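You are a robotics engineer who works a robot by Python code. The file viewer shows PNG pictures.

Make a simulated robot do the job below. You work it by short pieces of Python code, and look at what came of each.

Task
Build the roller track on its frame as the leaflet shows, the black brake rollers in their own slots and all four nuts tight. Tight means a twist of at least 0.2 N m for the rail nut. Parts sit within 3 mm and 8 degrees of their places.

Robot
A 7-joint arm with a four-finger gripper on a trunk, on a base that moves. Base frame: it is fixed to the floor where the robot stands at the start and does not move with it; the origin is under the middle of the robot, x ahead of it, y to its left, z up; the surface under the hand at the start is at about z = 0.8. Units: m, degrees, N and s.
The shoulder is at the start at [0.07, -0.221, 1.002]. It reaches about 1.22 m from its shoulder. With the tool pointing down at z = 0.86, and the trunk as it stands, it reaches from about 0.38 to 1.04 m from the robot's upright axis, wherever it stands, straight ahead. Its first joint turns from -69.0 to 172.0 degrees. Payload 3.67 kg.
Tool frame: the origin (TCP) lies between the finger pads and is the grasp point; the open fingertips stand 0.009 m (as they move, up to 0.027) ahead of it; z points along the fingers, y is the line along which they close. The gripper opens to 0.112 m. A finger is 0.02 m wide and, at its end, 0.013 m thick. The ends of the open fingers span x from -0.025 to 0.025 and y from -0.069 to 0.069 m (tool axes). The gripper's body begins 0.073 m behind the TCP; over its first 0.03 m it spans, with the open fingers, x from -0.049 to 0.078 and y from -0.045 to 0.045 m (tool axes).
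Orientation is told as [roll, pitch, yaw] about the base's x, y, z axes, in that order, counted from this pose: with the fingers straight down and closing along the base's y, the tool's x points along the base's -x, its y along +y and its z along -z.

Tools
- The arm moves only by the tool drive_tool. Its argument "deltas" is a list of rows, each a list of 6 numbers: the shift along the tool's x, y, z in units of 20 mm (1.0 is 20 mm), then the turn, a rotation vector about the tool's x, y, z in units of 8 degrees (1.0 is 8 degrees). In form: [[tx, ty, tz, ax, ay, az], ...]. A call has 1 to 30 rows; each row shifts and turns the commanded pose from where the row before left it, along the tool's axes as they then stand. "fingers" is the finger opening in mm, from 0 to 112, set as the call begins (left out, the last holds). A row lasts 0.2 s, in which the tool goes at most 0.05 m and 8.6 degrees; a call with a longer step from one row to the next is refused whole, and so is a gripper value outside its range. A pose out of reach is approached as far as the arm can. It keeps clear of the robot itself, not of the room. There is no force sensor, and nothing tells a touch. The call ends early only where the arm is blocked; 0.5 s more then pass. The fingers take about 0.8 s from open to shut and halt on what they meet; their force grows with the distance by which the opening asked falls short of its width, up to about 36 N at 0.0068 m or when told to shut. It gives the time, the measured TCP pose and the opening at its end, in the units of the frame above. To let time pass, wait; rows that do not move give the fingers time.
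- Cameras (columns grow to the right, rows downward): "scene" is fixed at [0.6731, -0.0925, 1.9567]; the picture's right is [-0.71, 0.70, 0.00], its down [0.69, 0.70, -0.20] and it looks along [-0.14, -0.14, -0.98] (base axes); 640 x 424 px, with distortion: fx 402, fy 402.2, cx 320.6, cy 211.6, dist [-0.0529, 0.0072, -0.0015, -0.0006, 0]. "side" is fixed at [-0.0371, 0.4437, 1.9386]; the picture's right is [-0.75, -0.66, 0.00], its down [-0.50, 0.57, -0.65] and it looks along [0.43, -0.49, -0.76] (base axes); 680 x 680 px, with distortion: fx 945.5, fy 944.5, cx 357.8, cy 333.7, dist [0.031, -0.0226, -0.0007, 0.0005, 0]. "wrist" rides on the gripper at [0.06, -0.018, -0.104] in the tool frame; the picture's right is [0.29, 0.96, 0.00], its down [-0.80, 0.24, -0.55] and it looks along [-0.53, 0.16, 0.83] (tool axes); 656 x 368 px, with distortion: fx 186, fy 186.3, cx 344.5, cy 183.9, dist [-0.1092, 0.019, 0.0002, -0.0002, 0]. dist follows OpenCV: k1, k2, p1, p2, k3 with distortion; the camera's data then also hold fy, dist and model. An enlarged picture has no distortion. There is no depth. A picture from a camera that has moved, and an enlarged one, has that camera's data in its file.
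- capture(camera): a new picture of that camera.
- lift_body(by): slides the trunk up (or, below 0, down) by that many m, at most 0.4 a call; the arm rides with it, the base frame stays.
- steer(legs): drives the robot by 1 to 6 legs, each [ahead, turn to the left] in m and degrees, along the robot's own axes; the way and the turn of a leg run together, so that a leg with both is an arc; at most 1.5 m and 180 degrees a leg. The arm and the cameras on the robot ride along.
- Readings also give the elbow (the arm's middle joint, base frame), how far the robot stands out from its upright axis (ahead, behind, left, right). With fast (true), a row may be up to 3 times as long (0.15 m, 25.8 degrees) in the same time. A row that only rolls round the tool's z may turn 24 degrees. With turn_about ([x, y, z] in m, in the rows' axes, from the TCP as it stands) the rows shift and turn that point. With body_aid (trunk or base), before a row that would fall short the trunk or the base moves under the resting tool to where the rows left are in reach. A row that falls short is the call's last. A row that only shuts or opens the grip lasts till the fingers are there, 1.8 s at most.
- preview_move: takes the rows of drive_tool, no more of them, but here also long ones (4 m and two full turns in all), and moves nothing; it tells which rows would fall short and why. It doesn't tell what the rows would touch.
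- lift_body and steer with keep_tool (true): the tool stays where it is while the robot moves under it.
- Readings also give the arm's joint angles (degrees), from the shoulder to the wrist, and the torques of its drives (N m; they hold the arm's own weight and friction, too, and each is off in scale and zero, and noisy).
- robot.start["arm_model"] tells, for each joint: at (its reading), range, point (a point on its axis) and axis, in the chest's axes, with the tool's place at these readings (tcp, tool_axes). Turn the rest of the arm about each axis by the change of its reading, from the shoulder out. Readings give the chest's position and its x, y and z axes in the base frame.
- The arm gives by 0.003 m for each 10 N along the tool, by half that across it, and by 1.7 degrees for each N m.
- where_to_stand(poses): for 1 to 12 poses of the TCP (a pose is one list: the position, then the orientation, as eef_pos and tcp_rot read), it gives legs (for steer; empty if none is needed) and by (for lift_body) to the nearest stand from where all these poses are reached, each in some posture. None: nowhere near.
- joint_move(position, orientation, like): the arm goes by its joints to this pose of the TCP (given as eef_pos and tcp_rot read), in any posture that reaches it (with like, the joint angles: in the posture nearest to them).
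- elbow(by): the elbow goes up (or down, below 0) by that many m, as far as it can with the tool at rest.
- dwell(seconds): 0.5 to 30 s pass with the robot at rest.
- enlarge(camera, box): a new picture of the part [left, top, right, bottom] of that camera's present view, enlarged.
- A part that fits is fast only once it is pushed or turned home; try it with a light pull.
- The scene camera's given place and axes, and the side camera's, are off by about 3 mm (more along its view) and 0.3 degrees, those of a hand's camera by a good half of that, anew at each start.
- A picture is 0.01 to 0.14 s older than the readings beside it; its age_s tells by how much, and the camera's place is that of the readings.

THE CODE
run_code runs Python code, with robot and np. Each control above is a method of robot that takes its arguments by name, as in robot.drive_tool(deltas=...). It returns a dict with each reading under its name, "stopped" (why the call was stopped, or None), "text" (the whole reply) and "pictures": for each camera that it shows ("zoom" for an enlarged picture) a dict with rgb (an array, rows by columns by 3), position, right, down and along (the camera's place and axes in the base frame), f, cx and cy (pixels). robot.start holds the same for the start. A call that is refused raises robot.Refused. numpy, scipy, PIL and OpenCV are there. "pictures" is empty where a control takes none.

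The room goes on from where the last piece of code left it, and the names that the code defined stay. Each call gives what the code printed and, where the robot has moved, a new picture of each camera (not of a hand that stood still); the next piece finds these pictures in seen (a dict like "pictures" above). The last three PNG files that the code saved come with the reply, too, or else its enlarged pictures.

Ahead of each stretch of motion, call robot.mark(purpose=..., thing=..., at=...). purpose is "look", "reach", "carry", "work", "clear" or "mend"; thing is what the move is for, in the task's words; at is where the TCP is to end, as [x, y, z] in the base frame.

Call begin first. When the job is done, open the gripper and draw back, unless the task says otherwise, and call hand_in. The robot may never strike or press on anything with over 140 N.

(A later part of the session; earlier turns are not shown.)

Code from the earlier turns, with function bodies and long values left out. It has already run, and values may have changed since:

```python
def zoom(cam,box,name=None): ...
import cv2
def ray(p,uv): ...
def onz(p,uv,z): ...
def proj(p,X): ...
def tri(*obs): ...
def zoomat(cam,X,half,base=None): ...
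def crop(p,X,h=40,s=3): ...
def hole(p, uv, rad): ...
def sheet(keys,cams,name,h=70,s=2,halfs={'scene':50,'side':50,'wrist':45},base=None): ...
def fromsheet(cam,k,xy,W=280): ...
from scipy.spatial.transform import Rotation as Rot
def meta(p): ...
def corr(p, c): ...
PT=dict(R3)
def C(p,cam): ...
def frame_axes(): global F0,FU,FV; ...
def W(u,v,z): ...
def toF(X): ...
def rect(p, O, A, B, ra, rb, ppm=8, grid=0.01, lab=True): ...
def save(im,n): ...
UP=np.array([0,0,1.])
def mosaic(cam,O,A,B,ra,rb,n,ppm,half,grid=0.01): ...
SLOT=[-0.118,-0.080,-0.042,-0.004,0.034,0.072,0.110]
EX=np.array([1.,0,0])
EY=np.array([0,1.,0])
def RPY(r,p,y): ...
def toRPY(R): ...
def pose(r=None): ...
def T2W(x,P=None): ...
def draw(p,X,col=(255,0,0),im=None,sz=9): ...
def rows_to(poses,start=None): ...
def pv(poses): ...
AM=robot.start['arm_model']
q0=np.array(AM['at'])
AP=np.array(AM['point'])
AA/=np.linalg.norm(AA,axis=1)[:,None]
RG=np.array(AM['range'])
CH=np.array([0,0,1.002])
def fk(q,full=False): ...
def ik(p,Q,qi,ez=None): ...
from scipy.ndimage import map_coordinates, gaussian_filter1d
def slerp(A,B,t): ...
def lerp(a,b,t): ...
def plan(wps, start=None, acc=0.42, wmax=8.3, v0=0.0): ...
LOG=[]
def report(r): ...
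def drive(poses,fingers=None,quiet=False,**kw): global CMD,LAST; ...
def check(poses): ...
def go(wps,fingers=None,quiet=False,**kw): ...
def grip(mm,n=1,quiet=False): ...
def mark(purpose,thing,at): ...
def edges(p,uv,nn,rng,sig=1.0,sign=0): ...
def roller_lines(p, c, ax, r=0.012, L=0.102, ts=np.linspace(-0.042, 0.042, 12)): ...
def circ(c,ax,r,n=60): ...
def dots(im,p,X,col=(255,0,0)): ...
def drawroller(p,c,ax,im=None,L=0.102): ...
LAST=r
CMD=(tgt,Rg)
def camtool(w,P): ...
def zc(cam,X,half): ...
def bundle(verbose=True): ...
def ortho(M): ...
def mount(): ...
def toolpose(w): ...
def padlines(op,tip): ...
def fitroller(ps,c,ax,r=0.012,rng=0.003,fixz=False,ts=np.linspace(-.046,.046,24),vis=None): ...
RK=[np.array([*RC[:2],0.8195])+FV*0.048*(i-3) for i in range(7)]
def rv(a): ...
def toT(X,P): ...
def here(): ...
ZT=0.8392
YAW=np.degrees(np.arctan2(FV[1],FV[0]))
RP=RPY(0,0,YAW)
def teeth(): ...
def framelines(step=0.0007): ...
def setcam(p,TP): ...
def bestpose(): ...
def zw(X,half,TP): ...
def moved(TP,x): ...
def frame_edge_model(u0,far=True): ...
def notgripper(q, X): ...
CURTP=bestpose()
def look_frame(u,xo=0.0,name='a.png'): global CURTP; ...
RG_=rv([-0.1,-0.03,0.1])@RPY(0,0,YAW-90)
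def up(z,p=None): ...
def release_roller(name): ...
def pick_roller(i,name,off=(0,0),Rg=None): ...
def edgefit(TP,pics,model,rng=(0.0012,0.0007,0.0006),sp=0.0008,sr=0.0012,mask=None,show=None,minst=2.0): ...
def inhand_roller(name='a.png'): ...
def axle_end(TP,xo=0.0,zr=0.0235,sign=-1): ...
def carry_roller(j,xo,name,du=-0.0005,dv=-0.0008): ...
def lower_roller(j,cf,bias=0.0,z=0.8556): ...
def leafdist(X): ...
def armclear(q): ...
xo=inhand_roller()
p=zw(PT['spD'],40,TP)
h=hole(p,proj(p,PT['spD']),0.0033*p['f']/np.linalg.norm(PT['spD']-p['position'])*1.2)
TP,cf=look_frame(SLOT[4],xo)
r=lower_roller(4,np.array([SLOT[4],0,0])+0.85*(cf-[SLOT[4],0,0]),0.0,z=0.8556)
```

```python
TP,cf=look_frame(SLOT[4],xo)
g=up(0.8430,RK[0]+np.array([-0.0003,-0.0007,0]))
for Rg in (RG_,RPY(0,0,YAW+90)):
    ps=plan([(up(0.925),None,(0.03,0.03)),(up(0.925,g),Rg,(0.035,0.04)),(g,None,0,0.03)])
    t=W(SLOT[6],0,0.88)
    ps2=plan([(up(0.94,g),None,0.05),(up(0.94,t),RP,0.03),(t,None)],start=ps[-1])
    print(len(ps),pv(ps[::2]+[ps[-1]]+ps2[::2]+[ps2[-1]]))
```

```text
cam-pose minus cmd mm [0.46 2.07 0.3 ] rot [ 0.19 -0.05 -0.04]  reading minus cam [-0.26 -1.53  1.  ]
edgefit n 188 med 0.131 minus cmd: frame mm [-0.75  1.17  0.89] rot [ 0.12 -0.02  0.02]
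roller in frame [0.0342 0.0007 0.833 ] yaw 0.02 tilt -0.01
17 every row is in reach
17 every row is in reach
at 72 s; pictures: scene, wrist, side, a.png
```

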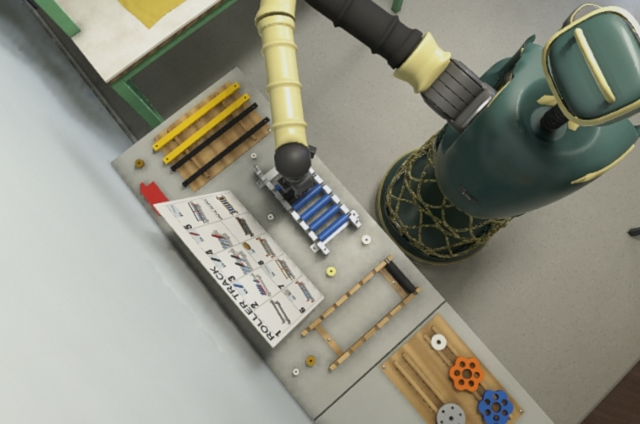

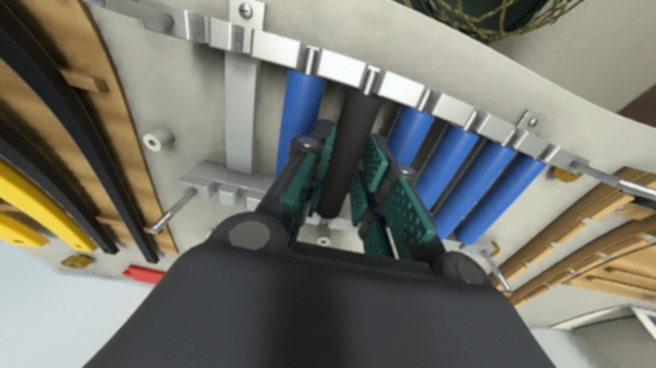

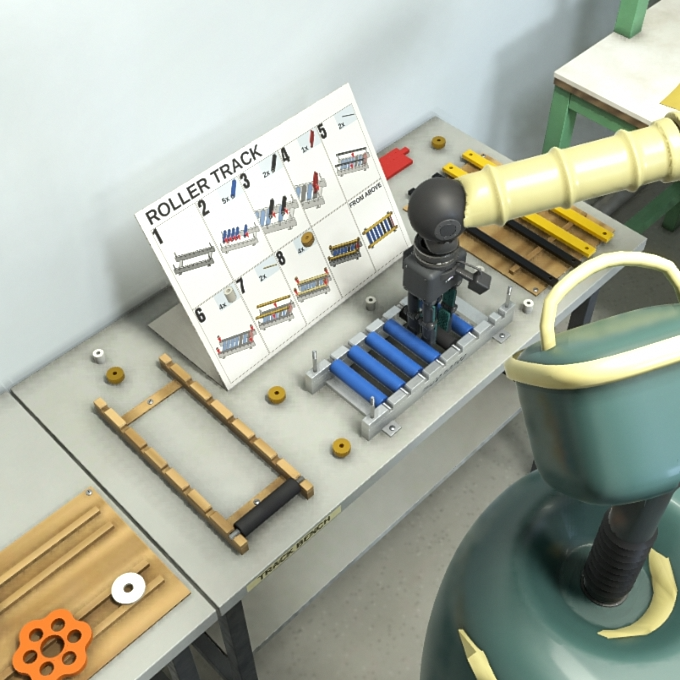

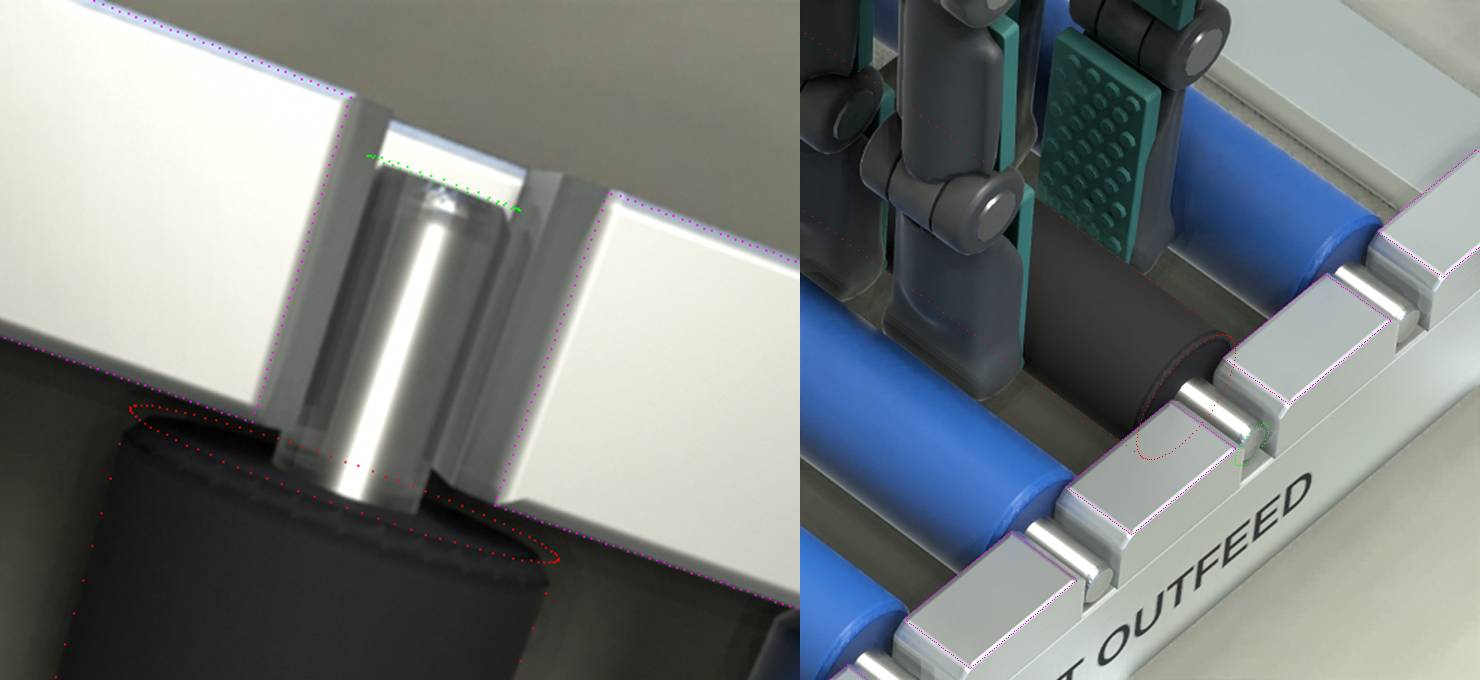

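```python
release_roller('black brake roller')
r=pick_roller(0,'black brake roller',off=(0.0005,0)); print(r['elbow'])
```

```text
t 77.4 pos [0.4823 0.031  0.8438] err mm [-0.6 -0.7  0.8] rot err [-0.21 -0.15  0.16] open 0.0352 stopped None
   q [151.9, 2.7, 38.6, 130.3, -36.5, -33.9, 159.4] tau [27.45, 7.65, 8.0, -9.06, -0.13, 0.17, 0.25]
t 77.9 pos [0.4822 0.0311 0.8441] err mm [-0.7 -0.6  1.1] rot err [-0.21 -0.15  0.16] open 0.0238 stopped None
   q [151.9, 2.7, 38.7, 130.4, -36.5, -33.9, 159.4] tau [26.37, 7.58, 7.38, -9.64, -0.21, 0.07, 0.16]
[0.3444, -0.2234, 1.4496]
at 78 s; pictures: scene, wrist, side
```

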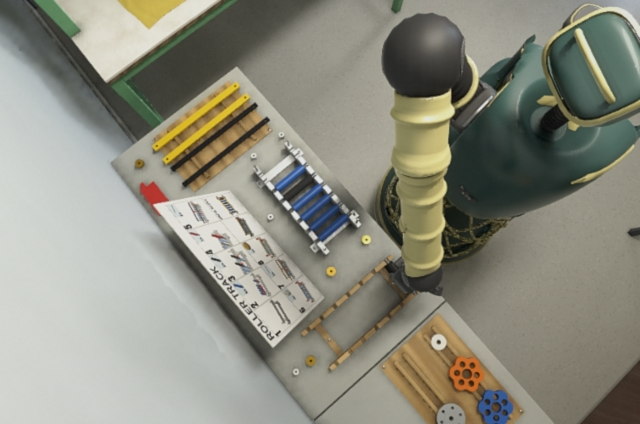

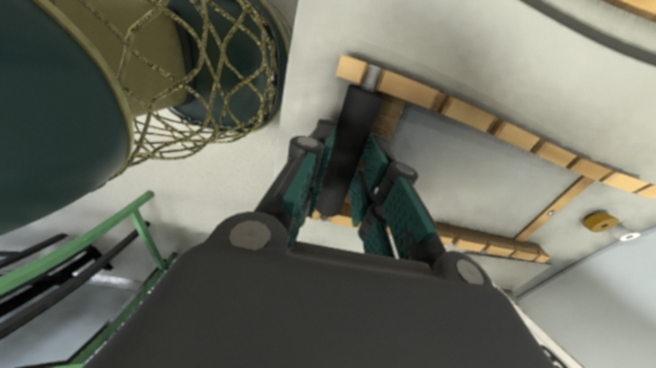

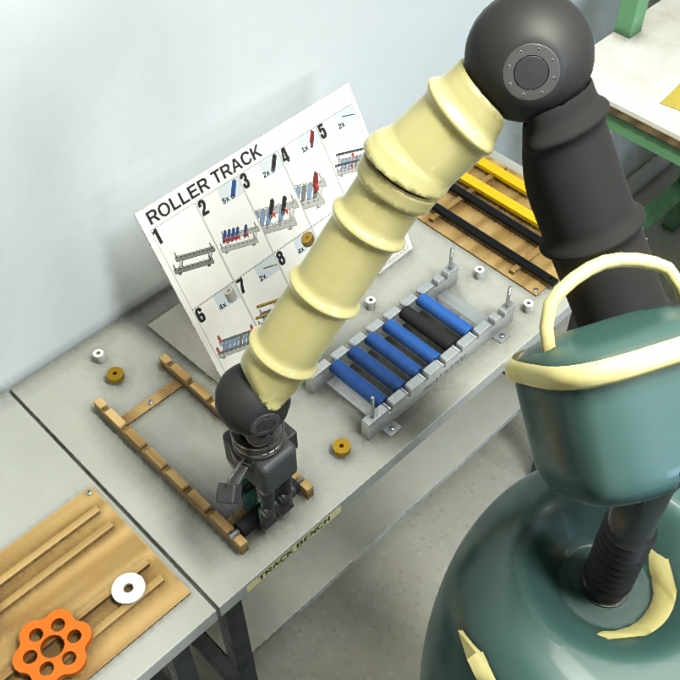

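```python
xo=inhand_roller(); assert abs(xo)<0.0025
r=carry_roller(6,xo,'black brake roller',du=0.0,dv=-0.0009); print(r['elbow'])
```

```text
cam-pose minus cmd mm [-0.92  1.91  0.91] rot [-0.04 -0.2   0.05]  reading minus cam [ 0.21 -2.52  0.19]
axial offset mm 0.33 (spread 0.01)
t 82.0 pos [ 0.5081 -0.4247  0.8804] err mm [1.5 0.2 0.4] rot err [-0.1   0.01  0.06] open 0.0238 stopped None
   q [159.8, 80.1, 29.1, 129.7, -77.5, -90.7, 47.5] tau [17.18, -34.33, 18.65, -4.26, -0.26, 0.03, 0.24]
[0.1346, -0.7311, 1.0908]
at 82 s; pictures: scene, wrist, side, a.png
```

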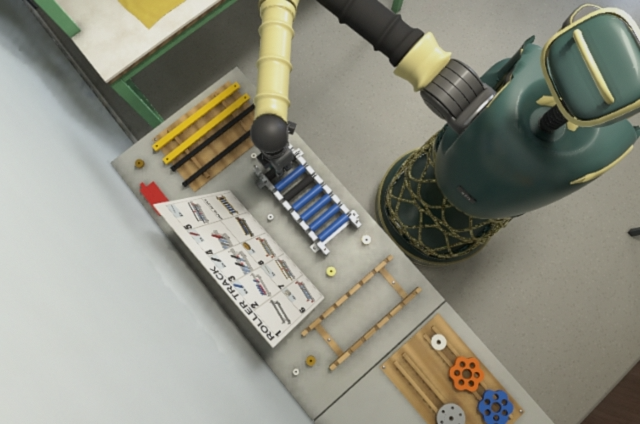

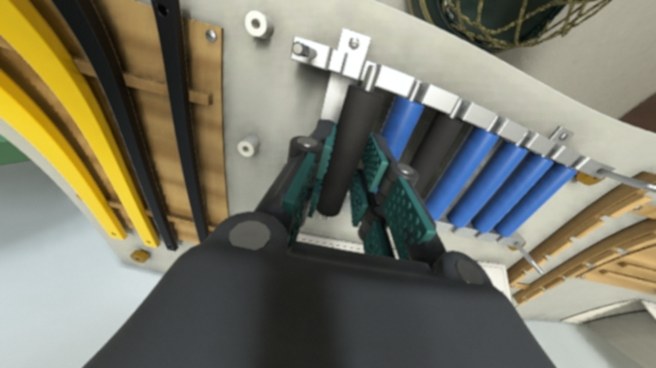

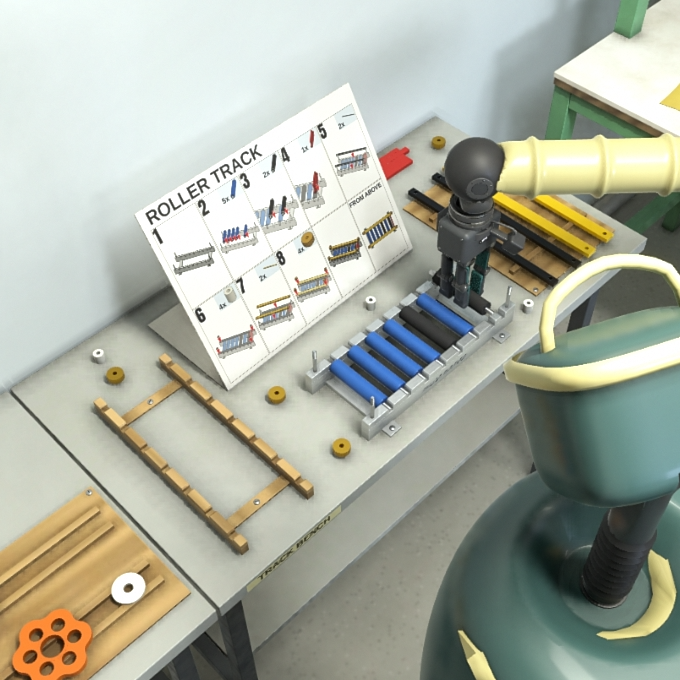

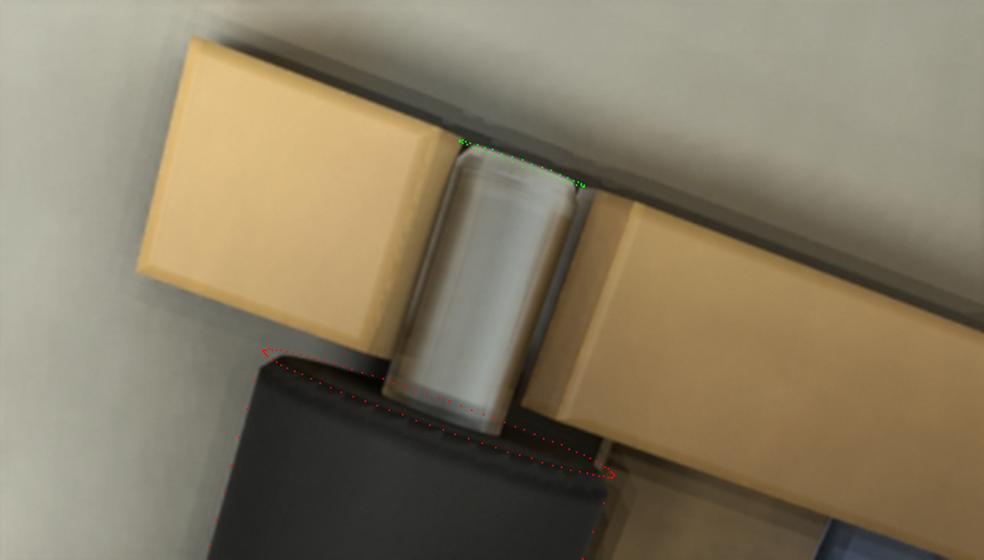

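```python
TP,cf=look_frame(SLOT[6],xo)
assert abs(cf[0]-SLOT[6])<0.0015 and abs(cf[1])<0.0015
ims=[]
for k in ('stNR','spA','spB','b2n','nutA'):
    p=zw(PT[k],35,TP); c_,o=crop(draw(p,PT[k]),PT[k],120,1); ims.append(c_)
save(np.hstack(ims),'b.png')
r=lower_roller(6,np.array([SLOT[6],0,0])+0.8*(cf-[SLOT[6],0,0]),0.0)
```

```text
cam-pose minus cmd mm [1.4  0.42 0.95] rot [-0.01  0.04  0.02]  reading minus cam [ 0.11 -0.22 -0.55]
edgefit n 118 med 0.205 minus cmd: frame mm [ 0.3   0.8  -0.29] rot [-0.04  0.01 -0.  ]
roller in frame [ 0.1103 -0.0001  0.8562] yaw -0.0 tilt 0.01
Traceback (most recent call last):
  File "code55", line 5, in <module>
    p=zw(PT[k],35,TP); c_,o=crop(draw(p,PT[k]),PT[k],120,1); ims.append(c_)
                            ~~~~^^^^^^^^^^^^^^^^^^^^^^^^^^^
  File "code7", line 29, in crop
    u,v=proj(p,X); u=int(round(u)); v=int(round(v))
        ~~~~^^^^^
  File "code5", line 15, in proj
    X=np.atleast_2d(np.array(X,float))-p['position']
                                       ~^^^^^^^^^^^^
IndexError: only integers, slices (`:`), ellipsis (`...`), numpy.newaxis (`None`) and integer or boolean arrays are valid indices
at 82 s; pictures: a.png
```

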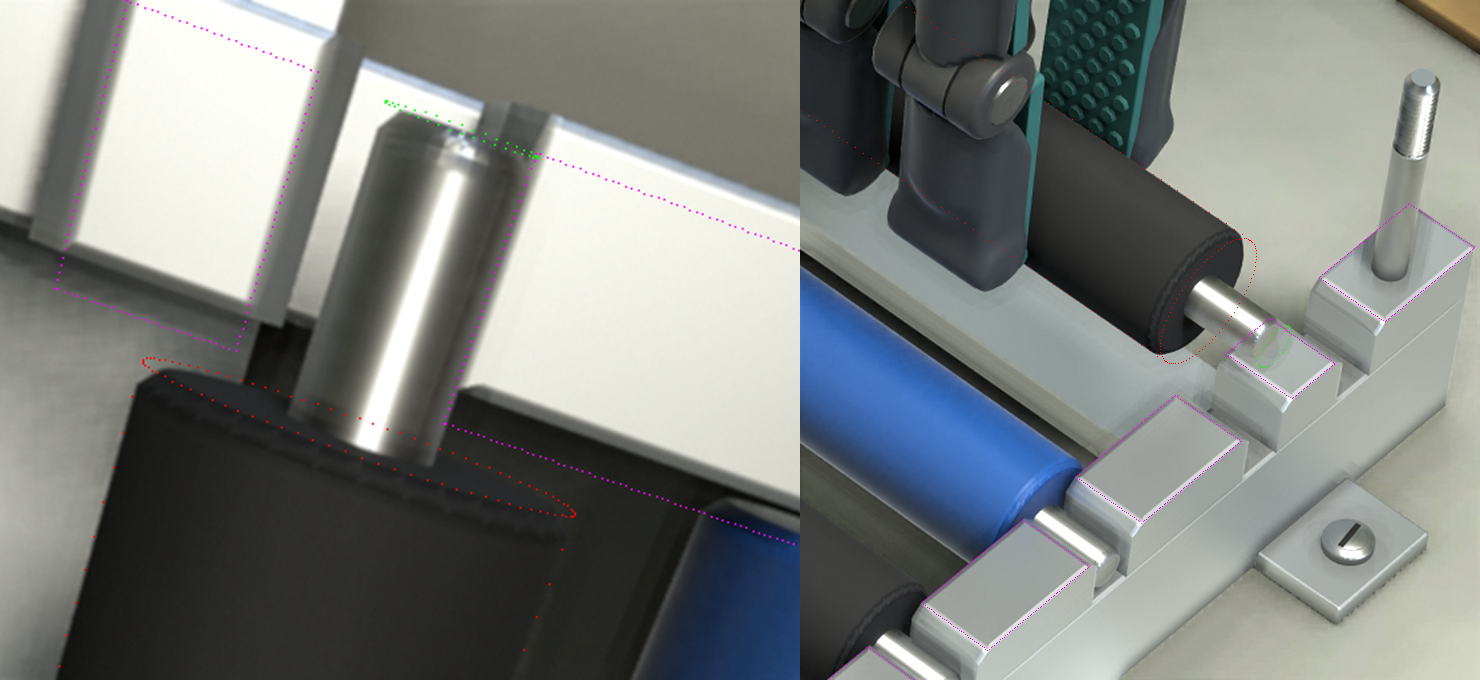

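```python
def score(TP,pics,model,mask):
    X,N,T=model; tot=0
    for p in pics:
        q=setcam(p,TP); uv=proj(q,X); n=proj(q,X+N*1e-3)-uv; n/=np.linalg.norm(n,axis=1)[:,None]
        H,Wd=p['rgb'].shape[:2]; ok=(uv[:,0]>8)&(uv[:,0]<Wd-8)&(uv[:,1]>8)&(uv[:,1]<H-8)&mask
        if 'gs' not in p: p['gs']=cv2.GaussianBlur(p['rgb'].astype(np.float32).mean(2),(0,0),1.0)
        a=uv[ok]+2*n[ok]; b=uv[ok]-2*n[ok]
        tot+=np.sqrt(np.abs(map_coordinates(p['gs'],[a[:,1],a[:,0]],order=1)-map_coordinates(p['gs'],[b[:,1],b[:,0]],order=1))).sum()
    return tot
def coarse(TP,pics,model,maskf,rng=0.004):
    m=maskf(None,model[0]); g=np.arange(-rng,rng+1e-6,0.0004)
    S=np.array([[score((TP[0]+FU*a+FV*b,TP[1]),pics,model,m) for b in g] for a in g])
    i,j=np.unravel_index(S.argmax(),S.shape); return TP[0]+FU*g[i]+FV*g[j],TP[1]
def frame_pose(u):
    global CURTP
    here(); CURTP=bestpose()
    pics=[zw(W(u,-0.055,ZT),75,CURTP),zw(W(min(u+0.065,0.15),-0.058,ZT),75,CURTP),zw(W(max(u-0.06,-0.15),-0.058,ZT),75,CURTP)]
    M=frame_edge_model(0,far=False); T0=coarse(CURTP,pics,M,notgripper)
    return edgefit(T0,pics,M,rng=(0.0008,0.0006,0.0006),mask=notgripper,sr=0.0012)
def look_frame(u,xo=0.0,name='a.png'):
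    TP=frame_pose(u)
    c=T2W([xo,0,0.0235],TP); ax=TP[1][:,0]; print('roller in frame',toF(c),'yaw',np.round(np.degrees(ax@FU),2),'tilt',np.round(np.degrees(ax[2]),2))
    p=zw(T2W([0.055,0,0.0235],TP),45,TP)
    im=dots(drawroller(p,c,ax),p,framelines(.0004),(255,0,255))
    psd=zc('side',W(u,-0.04,ZT),36); im2=dots(drawroller(psd,c,ax),psd,framelines(.0004),(255,0,255))
    save(np.hstack([cv2.resize(im,(int(im.shape[1]*680/im.shape[0]),680),interpolation=cv2.INTER_CUBIC)[:,200:1000],im2]),name)
    return TP,toF(c)
TP,cf=look_frame(SLOT[6],xo)
ims=[]
for k in ('stNR','spA','spB','b2n','nutA'):
    p=zw(PT[k],35,TP); q=dict(p); q['rgb']=draw(p,PT[k]); ims.append(crop(q,PT[k],120,1)[0])
save(np.hstack(ims),'b.png')
```

```text
cam-pose minus cmd mm [1.4  0.42 0.95] rot [-0.01  0.04  0.02]  reading minus cam [ 0.11 -0.22 -0.55]
edgefit n 188 med 0.151 minus cmd: frame mm [ 0.32  2.62 -0.08] rot [-0.03  0.01  0.08]
roller in frame [0.1103 0.0017 0.8564] yaw 0.08 tilt 0.01
at 82 s; pictures: a.png, b.png
```

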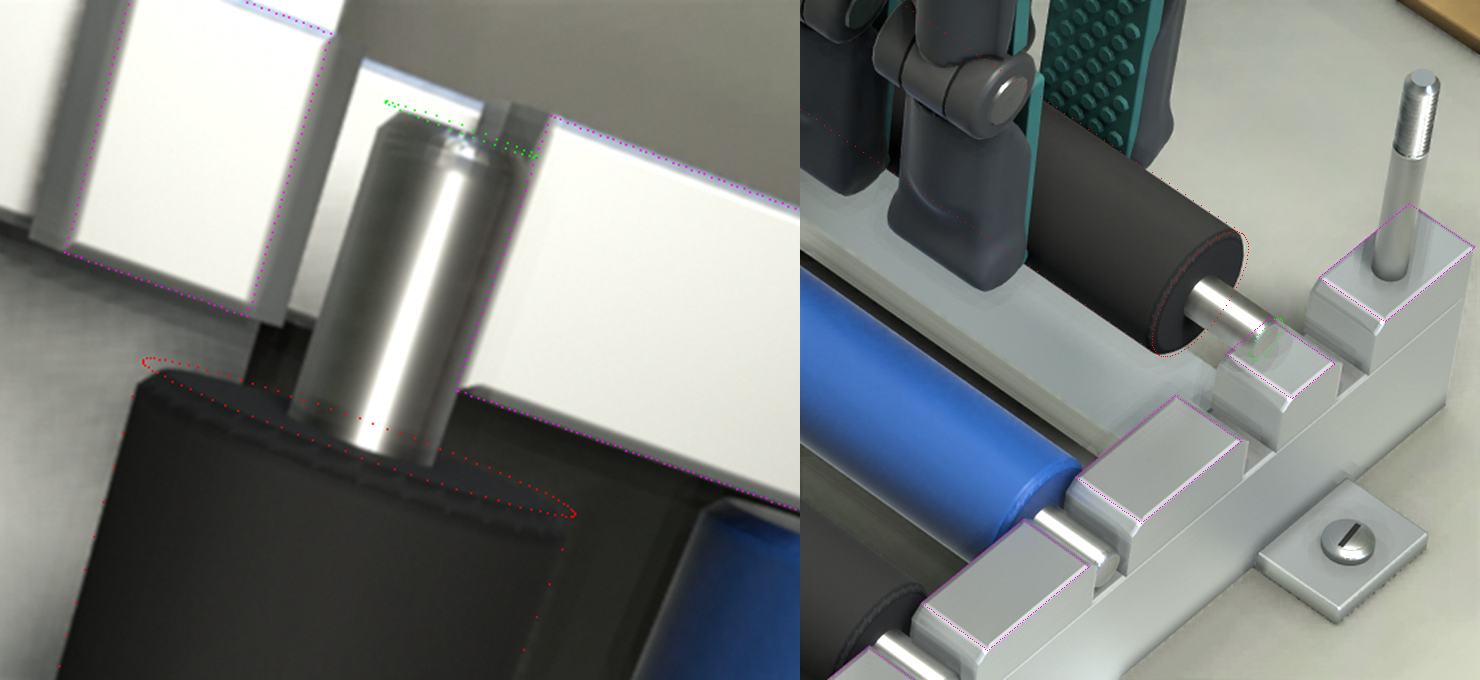

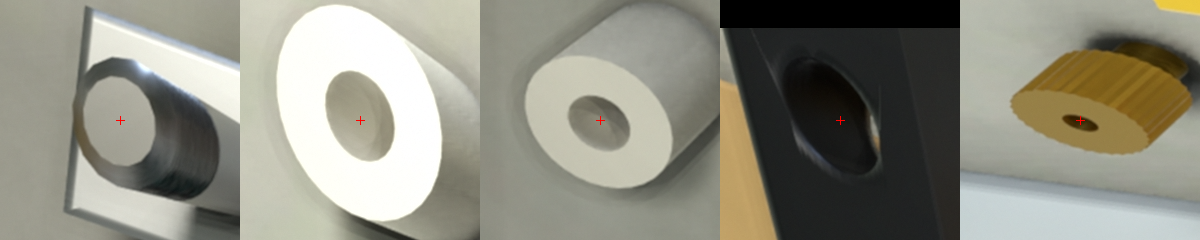

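```python
r=lower_roller(6,np.array([SLOT[6],0,0])+0.9*(cf-[SLOT[6],0,0]),0.0)
```

```text
t 83.2 pos [ 0.5049 -0.4233  0.8559] err mm [-0.2  1.2  0.3] rot err [-0.1   0.01  0.06] open 0.0238 stopped None
   q [152.8, 82.3, 33.5, 130.6, -81.0, -90.2, 48.2] tau [16.31, -33.11, 18.65, -3.19, -0.06, 0.02, 0.18]
at 83 s; pictures: scene, wrist, side
```

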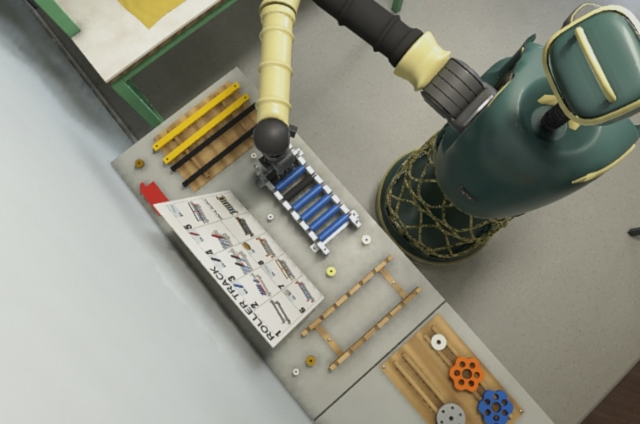

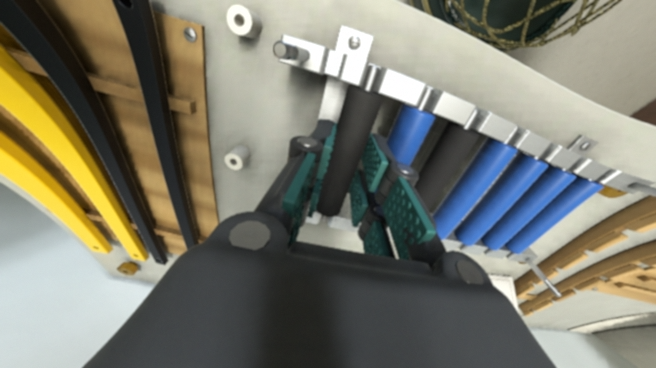

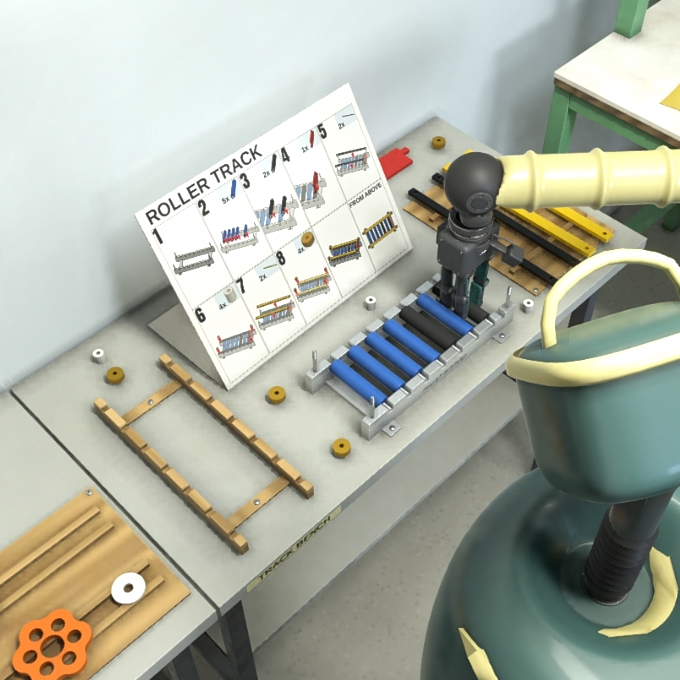

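```python
TP,cf=look_frame(SLOT[6],xo)
ZTAB=0.8012
AL=60
RPICK=RPY(0,AL,YAW+180); RPLACE=RPY(0,AL-90,YAW-90)
def tipz(op): return 0.027-0.0628*(1-np.sqrt(1-(max(op/2-0.012,0)/0.0628)**2))
def gripper_pts(op):
    t=tipz(op); X=[]
    for sy in (1,-1):
        for x in (-.025,0,.025):
            X+=[[x,sy*op/2,t],[x,sy*(op/2+.013),t],[x*1.08,sy*(op/2+.021),t-.047],[x*1.08,sy*op/2,t-.047]]
    for x in (-.049,0,.035):
        for y in (-.045,0,.045):
            for z in (-.073,-.10,-.135): X.append([x,y,z])
    for y in (-.045,0.0):
        for x in (0.06,0.09):
            for z in (-.085,-.135): X.append([x,y,z])
    for a in np.arange(0,6.28,.785):
        for z in (-.17,-.22,-.26): X.append([.052*np.cos(a),.052*np.sin(a),z])
    return np.array(X)
def clearance(P,op):
    X=T2W(gripper_pts(op),P); v=(X-F0)@FV
    return 'low %.3f leaf %.3f wall %.3f'%(X[:,2].min(),leafdist(X).min(),0.381-v.max())
G_STOP=W(0.2926,0.318,0.832)
qn=np.array(LAST['joint angles'])
pre=W(0.2926,0.275,0.915); pl=W(0.134-0.017,0,0.885)
for ez in (1.34,1.30,1.25,1.2):
    q,e=ik(pre,RPICK,np.array([135,10,-45,105,130,-40,10.]),ez); print('pre',ez,np.round(q),round(e,3),fk(q,True)[2][3])
for ez in (1.36,1.33,1.30):
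    q,e=ik(pre,RPICK,np.array([150,40,-15,105,120,-20,30.]),ez); print('pre b',ez,np.round(q),round(e,3),fk(q,True)[2][3])
for ez in (1.5,1.45,1.4,1.3,1.2):
    q,e=ik(pl,RPLACE,np.array([160,30,10,130,-60,-40,120.]),ez); print('place',ez,np.round(q),round(e,3),fk(q,True)[2][3])
print(clearance((G_STOP,RPICK),0.091))
```

```text
cam-pose minus cmd mm [1.43 0.74 0.74] rot [-0.06  0.04  0.03]  reading minus cam [-1.59  0.46 -0.44]
edgefit n 155 med 0.167 minus cmd: frame mm [0.13 2.07 0.34] rot [-0.04  0.01  0.07]
roller in frame [ 0.1098 -0.0004  0.8324] yaw 0.07 tilt 0.01
pre 1.34 [133.   2. -49. 109. 125. -58.  55.] 0.0 [ 0.4643 -0.2662  1.34  ]
pre 1.3 [127.  -3. -55. 109. 128. -64.  60.] 0.0 [ 0.4977 -0.2253  1.3   ]
pre 1.25 [120.  -7. -62. 109. 131. -71.  66.] 0.0 [ 0.5274 -0.1897  1.25  ]
pre 1.2 [114. -10. -68. 109. 134. -76.  71.] 0.0 [ 0.5489 -0.1649  1.2   ]
pre b 1.36 [160.  40. -21. 109. 138. -17.   2.] 0.0 [ 0.2354 -0.5621  1.36  ]
pre b 1.33 [163.  46. -17. 109. 156. -13. -22.] 0.0 [ 0.2052 -0.6031  1.33  ]
pre b 1.3 [164.  48. -16. 109. 164. -12. -32.] 0.035 [ 0.1958 -0.6162  1.318 ]
place 1.5 [162.   4. -12. 134. -56. -37. 129.] 0.008 [ 0.2636 -0.2648  1.4841]
place 1.45 [165.  24.  -2. 134. -72. -56. 142.] 0.0 [ 0.2314 -0.4334  1.45  ]
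place 1.4 [164.  36.   4. 134. -78. -68. 146.] 0.0 [ 0.2196 -0.5228  1.4   ]
place 1.3 [160.  52.  16. 134. -85. -86. 149.] 0.0 [ 0.2136 -0.6241  1.3   ]
place 1.2 [ 150.   64.   31.  134.  -89. -100.  149.] 0.0 [ 0.2177 -0.6802  1.2   ]
low 0.802 leaf 0.081 wall 0.036
at 83 s; pictures: a.png
```

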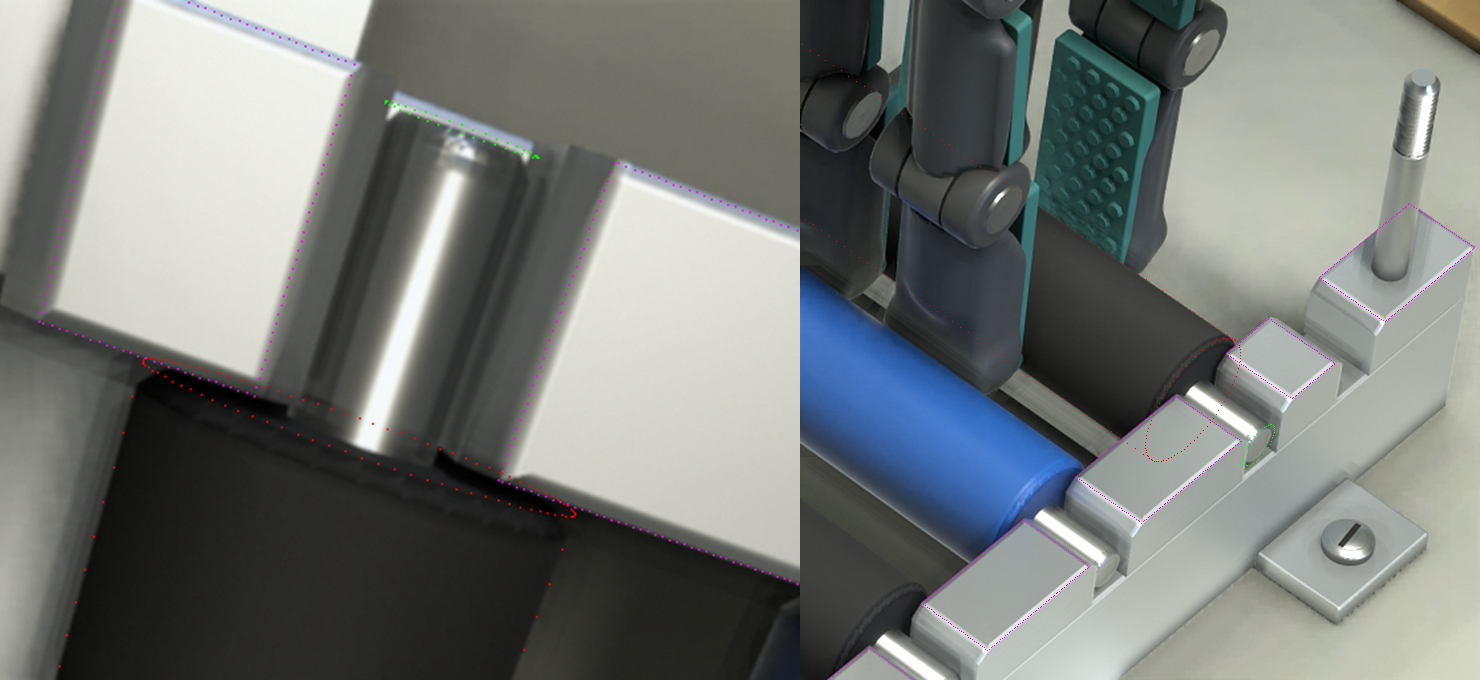

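```python
def seq(wps,start,step=3):
    ps=plan(wps,start=start); return ps[step-1::step]+[ps[-1]]
A0=(up(0.885),CMD[1])
for sgn in (-1,1):
    a=seq([(up(0.94),None,0.03),(W(0.25,0.1,0.96),RPY(0,25,YAW+sgn*90),0.08),(pre,RPICK,0.03),(G_STOP,None)],A0)
    b=seq([(up(0.90,G_STOP),None,0.03),(W(0.27,0.12,0.97),slerp(RPICK,RPLACE,0.45),0.08),(up(0.96,pl),RPLACE,0.03),(pl,None)],a[-1])
    print(sgn,len(a),len(b),pv([A0]+a)); print('   +',pv([A0]+a+b))
def jpath(qa,qb,op,n=21,show=False):
    pa,pb=fk(qa)[0],fk(qb)[0]; low=9;lf=9;wl=9;dev=0;ac=9
    for t in np.linspace(0,1,n):
        q=qa+(qb-qa)*t; p,Q,J=fk(q,True); X=T2W(gripper_pts(op),(p,Q))
        low=min(low,X[:,2].min()); lf=min(lf,leafdist(X).min()); wl=min(wl,0.381-((X-F0)@FV).max()); ac=min(ac,armclear(q))
        d=pb-pa; s=np.clip((p-pa)@d/(d@d),0,1); dev=max(dev,np.linalg.norm(p-pa-s*d))
        if show: print('   ',round(t,2),toF(p),np.round(Q[:,2],2),clearance((p,Q),op),J[3])
    return 'low %.3f leaf %.3f wall %.3f dev %.3f arm %.3f travel %s'%(low,lf,wl,dev,ac,np.round(qb-qa))
ql,e=ik(up(0.94),CMD[1],qn)
cands=[]
for ez,init in ((1.36,[160,40,-21,109,138,-17,2]),(1.38,[150,25,-30,109,120,-35,30]),(1.34,[133,2,-49,109,125,-58,55]),(1.15,[160,80,10,109,-100,-25,-100]),(1.15,[160,80,10,109,80,25,80]),(1.25,[160,60,0,109,40,15,110]),(1.32,[163,46,-17,109,-24,13,158])):
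    q,e=ik(pre,RPICK,np.array(init,float),ez); cands.append(q); print(np.round(q),round(e,3),jpath(ql,q,0.03))
```

```text
-1 10 7 would fall short: row 9, 10, 11 (row 9: joint 7 at its end (1 is at the shoulder); short by 0.031 m and 16.0 degrees; another posture of the arm reaches the last pose; with body_aid the robot looks for a place from which the rows are in reach)
   + would fall short: row 9, 10, 11, 12, 13, 14 (row 9: joint 7 at its end (1 is at the shoulder); short by 0.031 m and 16.0 degrees; another posture of the arm reaches the last pose; with body_aid the robot looks for a place from which the rows are in reach)
1 10 7 every row is in reach
   + would fall short: row 13, 14, 15, 16, 17, 18 (row 13: joint 1, 7 at its end (1 is at the shoulder); short by 0.011 m and 3.0 degrees; another posture of the arm reaches the last pose; with body_aid the robot looks for a place from which the rows are in reach)
[160.  40. -21. 109. 138. -17.   2.] 0.0 low 0.880 leaf 0.000 wall 0.050 dev 0.236 arm 0.034 travel [  2. -40. -59. -19. 210.  79. -46.]
[157.  34. -24. 109. 129. -22.  15.] 0.0 low 0.880 leaf 0.000 wall 0.056 dev 0.221 arm 0.028 travel [ -1. -46. -62. -19. 202.  74. -33.]
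[133.   2. -49. 109. 125. -58.  55.] 0.0 low 0.760 leaf 0.001 wall 0.070 dev 0.184 arm 0.029 travel [-25. -78. -87. -19. 198.  39.   7.]
[ 170.   66.   -6.  109. -134.  -19. -109.] 0.387 low 0.864 leaf 0.001 wall 0.066 dev 0.043 arm 0.076 travel [  12.  -14.  -44.  -19.  -61.   77. -157.]
[170.  66.  -6. 109.  46.  19.  71.] 0.387 low 0.878 leaf 0.000 wall 0.054 dev 0.197 arm 0.054 travel [ 12. -14. -44. -19. 119. 116.  24.]
[169.  59. -11. 109.  30.  14.  93.] 0.0 low 0.880 leaf 0.000 wall 0.063 dev 0.178 arm 0.048 travel [ 10. -21. -49. -19. 103. 111.  45.]
[164.  48. -16. 109. -17.  12. 149.] 0.0 low 0.834 leaf 0.000 wall 0.070 dev 0.149 arm 0.035 travel [  6. -32. -54. -19.  56. 109. 101.]
at 83 s; pictures: scene, wrist, side
```

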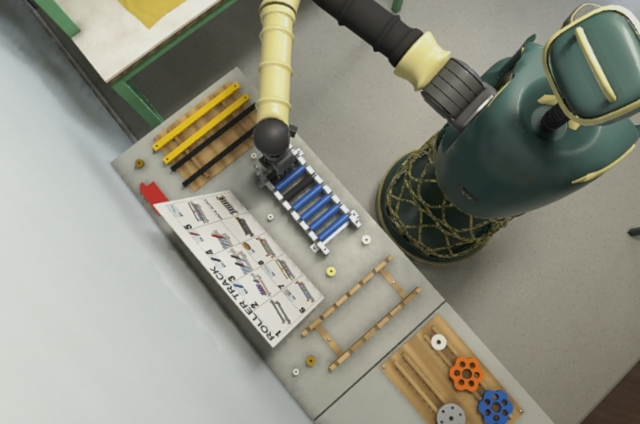

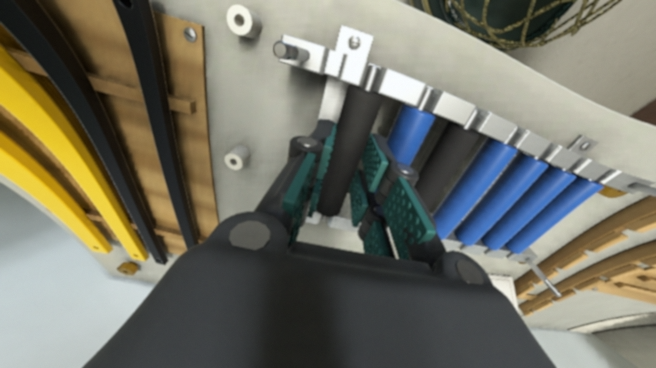

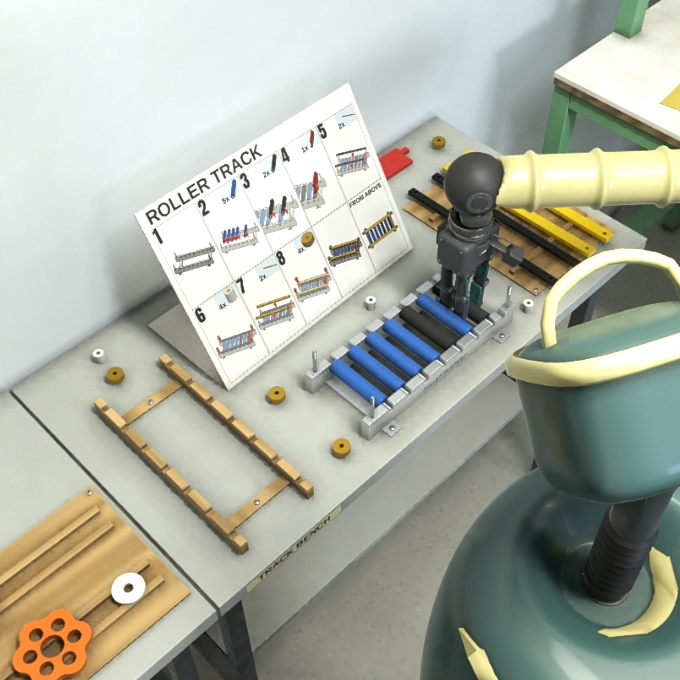

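```python
def jac(q):
    R=np.eye(3); t=np.zeros(3); P=[];A=[]
    for i in range(7):
        P.append(R@AP[i]+t+CH); A.append(R@AA[i])
        Ri=Rot.from_rotvec(AA[i]*np.radians(q[i]-q0[i])).as_matrix(); t=R@(AP[i]-Ri@AP[i])+t; R=R@Ri
    p=R@np.array(AM['tcp'])+t+CH; Q=R@np.array(AM['tool_axes']).T
    return p,Q,np.array([np.r_[np.cross(a,p-o),a] for a,o in zip(A,P)]).T
MID=RG.mean(1); HALF=(RG[:,1]-RG[:,0])/2
def sim(q,poses,g=0.0,pw=1):
    q=np.array(q,float); out=[]
    for P in poses:
        for it in range(6):
            p,Q,J=jac(q); e=np.r_[P[0]-p,Rot.from_matrix(P[1]@Q.T).as_rotvec()]
            Jp=J.T@np.linalg.inv(J@J.T+1e-6*np.eye(6)); x=(q-MID)/HALF
            dq=Jp@e/(1 if it>3 else (4-it+0.0) if it<3 else 1)+(np.eye(7)-Jp@J)@(-g*np.sign(x)*np.abs(x)**pw)*(it<4)
            q=q+np.degrees(dq)
        out.append(q.copy())
    return np.array(out)
s0=(up(0.843,RK[0]),RG_); t=W(SLOT[6],0,0.88)
ps=plan([(up(0.86,s0[0]),None,0,0.012),(up(0.94,s0[0]),None,(0.05,0.05)),(up(0.94,t),RP,(0.03,0.03)),(t,None,0,0.022)],start=s0)
for g,pw in ((0,1),(0.02,1),(0.05,1),(0.05,3),(0.2,3)): print(g,pw,np.round(sim([151.9,2.7,38.7,130.4,-36.5,-33.9,159.4],ps,g,pw)[-1]))
print('real [159.8, 80.1, 29.1, 129.7, -77.5, -90.7, 47.5]')
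# camera-down variant
for al in (50,):
    Rp=RPY(0,-al,YAW); Rl=RPY(0,90-al,YAW+90)
    a=seq([(up(0.94),None,0.03),(W(0.27,0.1,0.96),slerp(CMD[1],Rp,0.5),0.08),(pre,Rp,0.03),(G_STOP,None)],A0)
    b=seq([(up(0.90,G_STOP),None,0.03),(W(0.27,0.12,0.97),slerp(Rp,Rl,0.45),0.08),(up(0.96,pl),Rl,0.03),(pl,None)],a[-1])
    print(al,pv([A0]+a+b))
a=seq([(up(0.94),None,0.03),(W(0.25,0.1,0.96),RPY(0,25,YAW+90),0.08),(pre,RPICK,0.03),(G_STOP,None)],A0)
b=seq([(up(0.90,G_STOP),None,0.03),(W(0.28,0.15,0.97),RPY(0,25,YAW+90),0.06),(W(0.22,0.03,0.98),RPY(0,0,YAW),0.06),(up(0.96,pl),RPLACE,0.03),(pl,None)],a[-1])
print(len(a),len(b),pv([A0]+a+b))
```

```text
0 1 [170.  75.  15. 130. -75. -85.  46.]
0.02 1 [176.  58.   0. 130. -67. -67.  40.]
0.05 1 [174.  38.  -9. 130. -52. -49.  27.]
0.05 3 [163.  79.  25. 130. -77. -89.  47.]
0.2 3 [132.  84.  59. 130. -80. -96.  49.]
real [159.8, 80.1, 29.1, 129.7, -77.5, -90.7, 47.5]
50 every row is in reach
10 13 every row is in reach
at 83 s; pictures: scene, wrist, side
```

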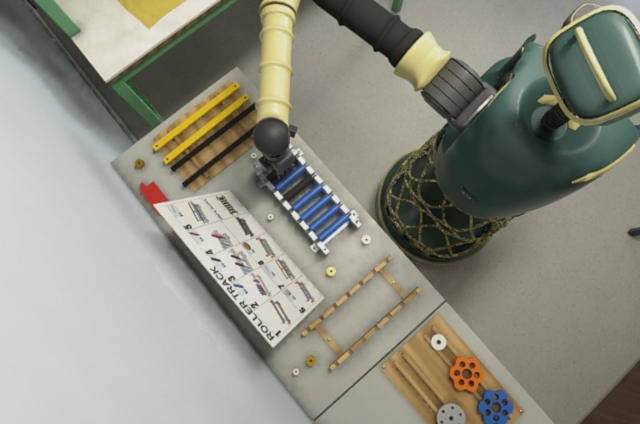

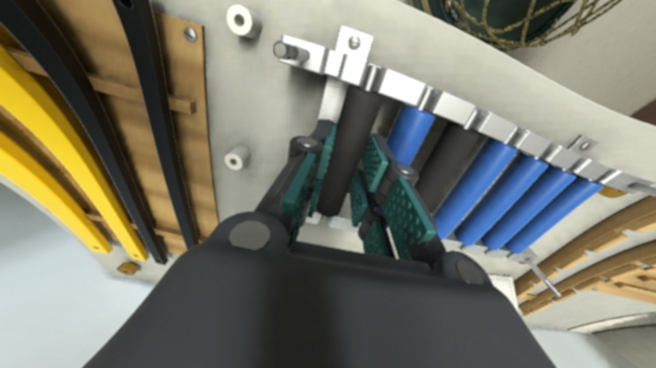

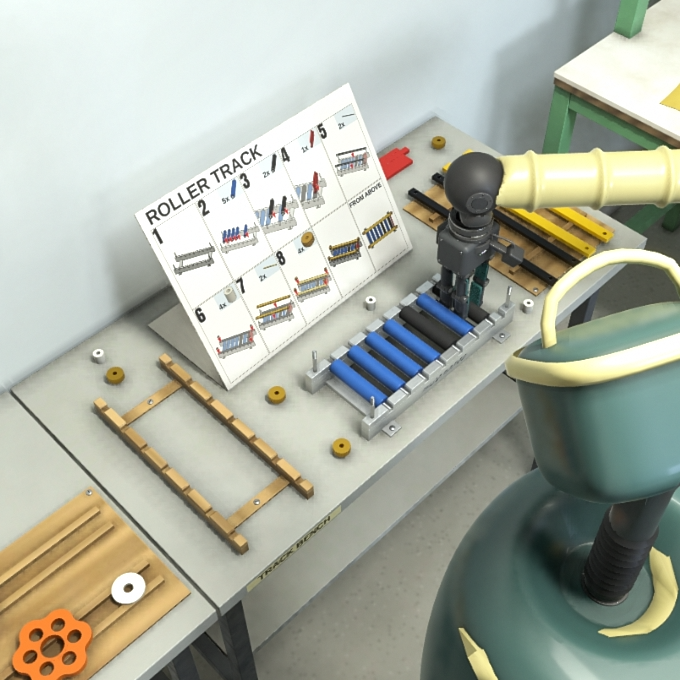

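```python
camc=setcam(seen['wrist'],TP); L0=toT(camc['position'],TP); ar,ad,aa=[np.array(camc[k])@TP[1] for k in ('right','down','along')]
def box(c,A,B,Cc,ra,rb,rc,n=25):
    X=[]
    for a in ra:
        for b in rb: X+=[c+A*a+B*b+Cc*t for t in np.linspace(*rc,n)]
    for a in ra:
        for t in rc: X+=[c+A*a+B*b+Cc*t for b in np.linspace(*rb,n)]
    for b in rb:
        for t in rc: X+=[c+A*a+B*b+Cc*t for a in np.linspace(*ra,n)]
    return np.array(X)
B=box(L0,ar,ad,aa,(-.015,.015),(-.015,.015),(-.027,-.002))
Bd=box(np.zeros(3),EX,EY,UP,(-.049,.035),(-.045,.045),(-.135,-.073),60)
p=zc('side',T2W([0.03,0,-0.10],TP),55); im=dots(dots(p['rgb'].copy(),p,T2W(B,TP)),p,T2W(Bd,TP),(0,255,0)); save(cv2.resize(im,None,fx=1.4,fy=1.4),'a.png')
p=zc('scene',T2W([0.0,0,-0.10],TP),50); im=dots(dots(p['rgb'].copy(),p,T2W(B,TP)),p,T2W(Bd,TP),(0,255,0)); save(cv2.resize(im,None,fx=1.6,fy=1.6),'b.png')
print(B[np.argmax(B[:,0])],B[np.argmax(B[:,2])],B[B[:,2]>-0.103][:,0].max())
for al in (48,50,52,55): print(al,((0.0173-B[:,2])*np.cos(np.radians(al))-(B[:,0]-.025)*np.sin(np.radians(al))).min()+0.8017)
```

```text
[ 0.0907 -0.0113 -0.1182] [ 0.0689 -0.036  -0.0973] 0.08078308083607715
48 0.8394557812622027
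50 0.8352327054187569
52 0.8309687751390757
55 0.8245076536415985
at 83 s; pictures: a.png, b.png
```

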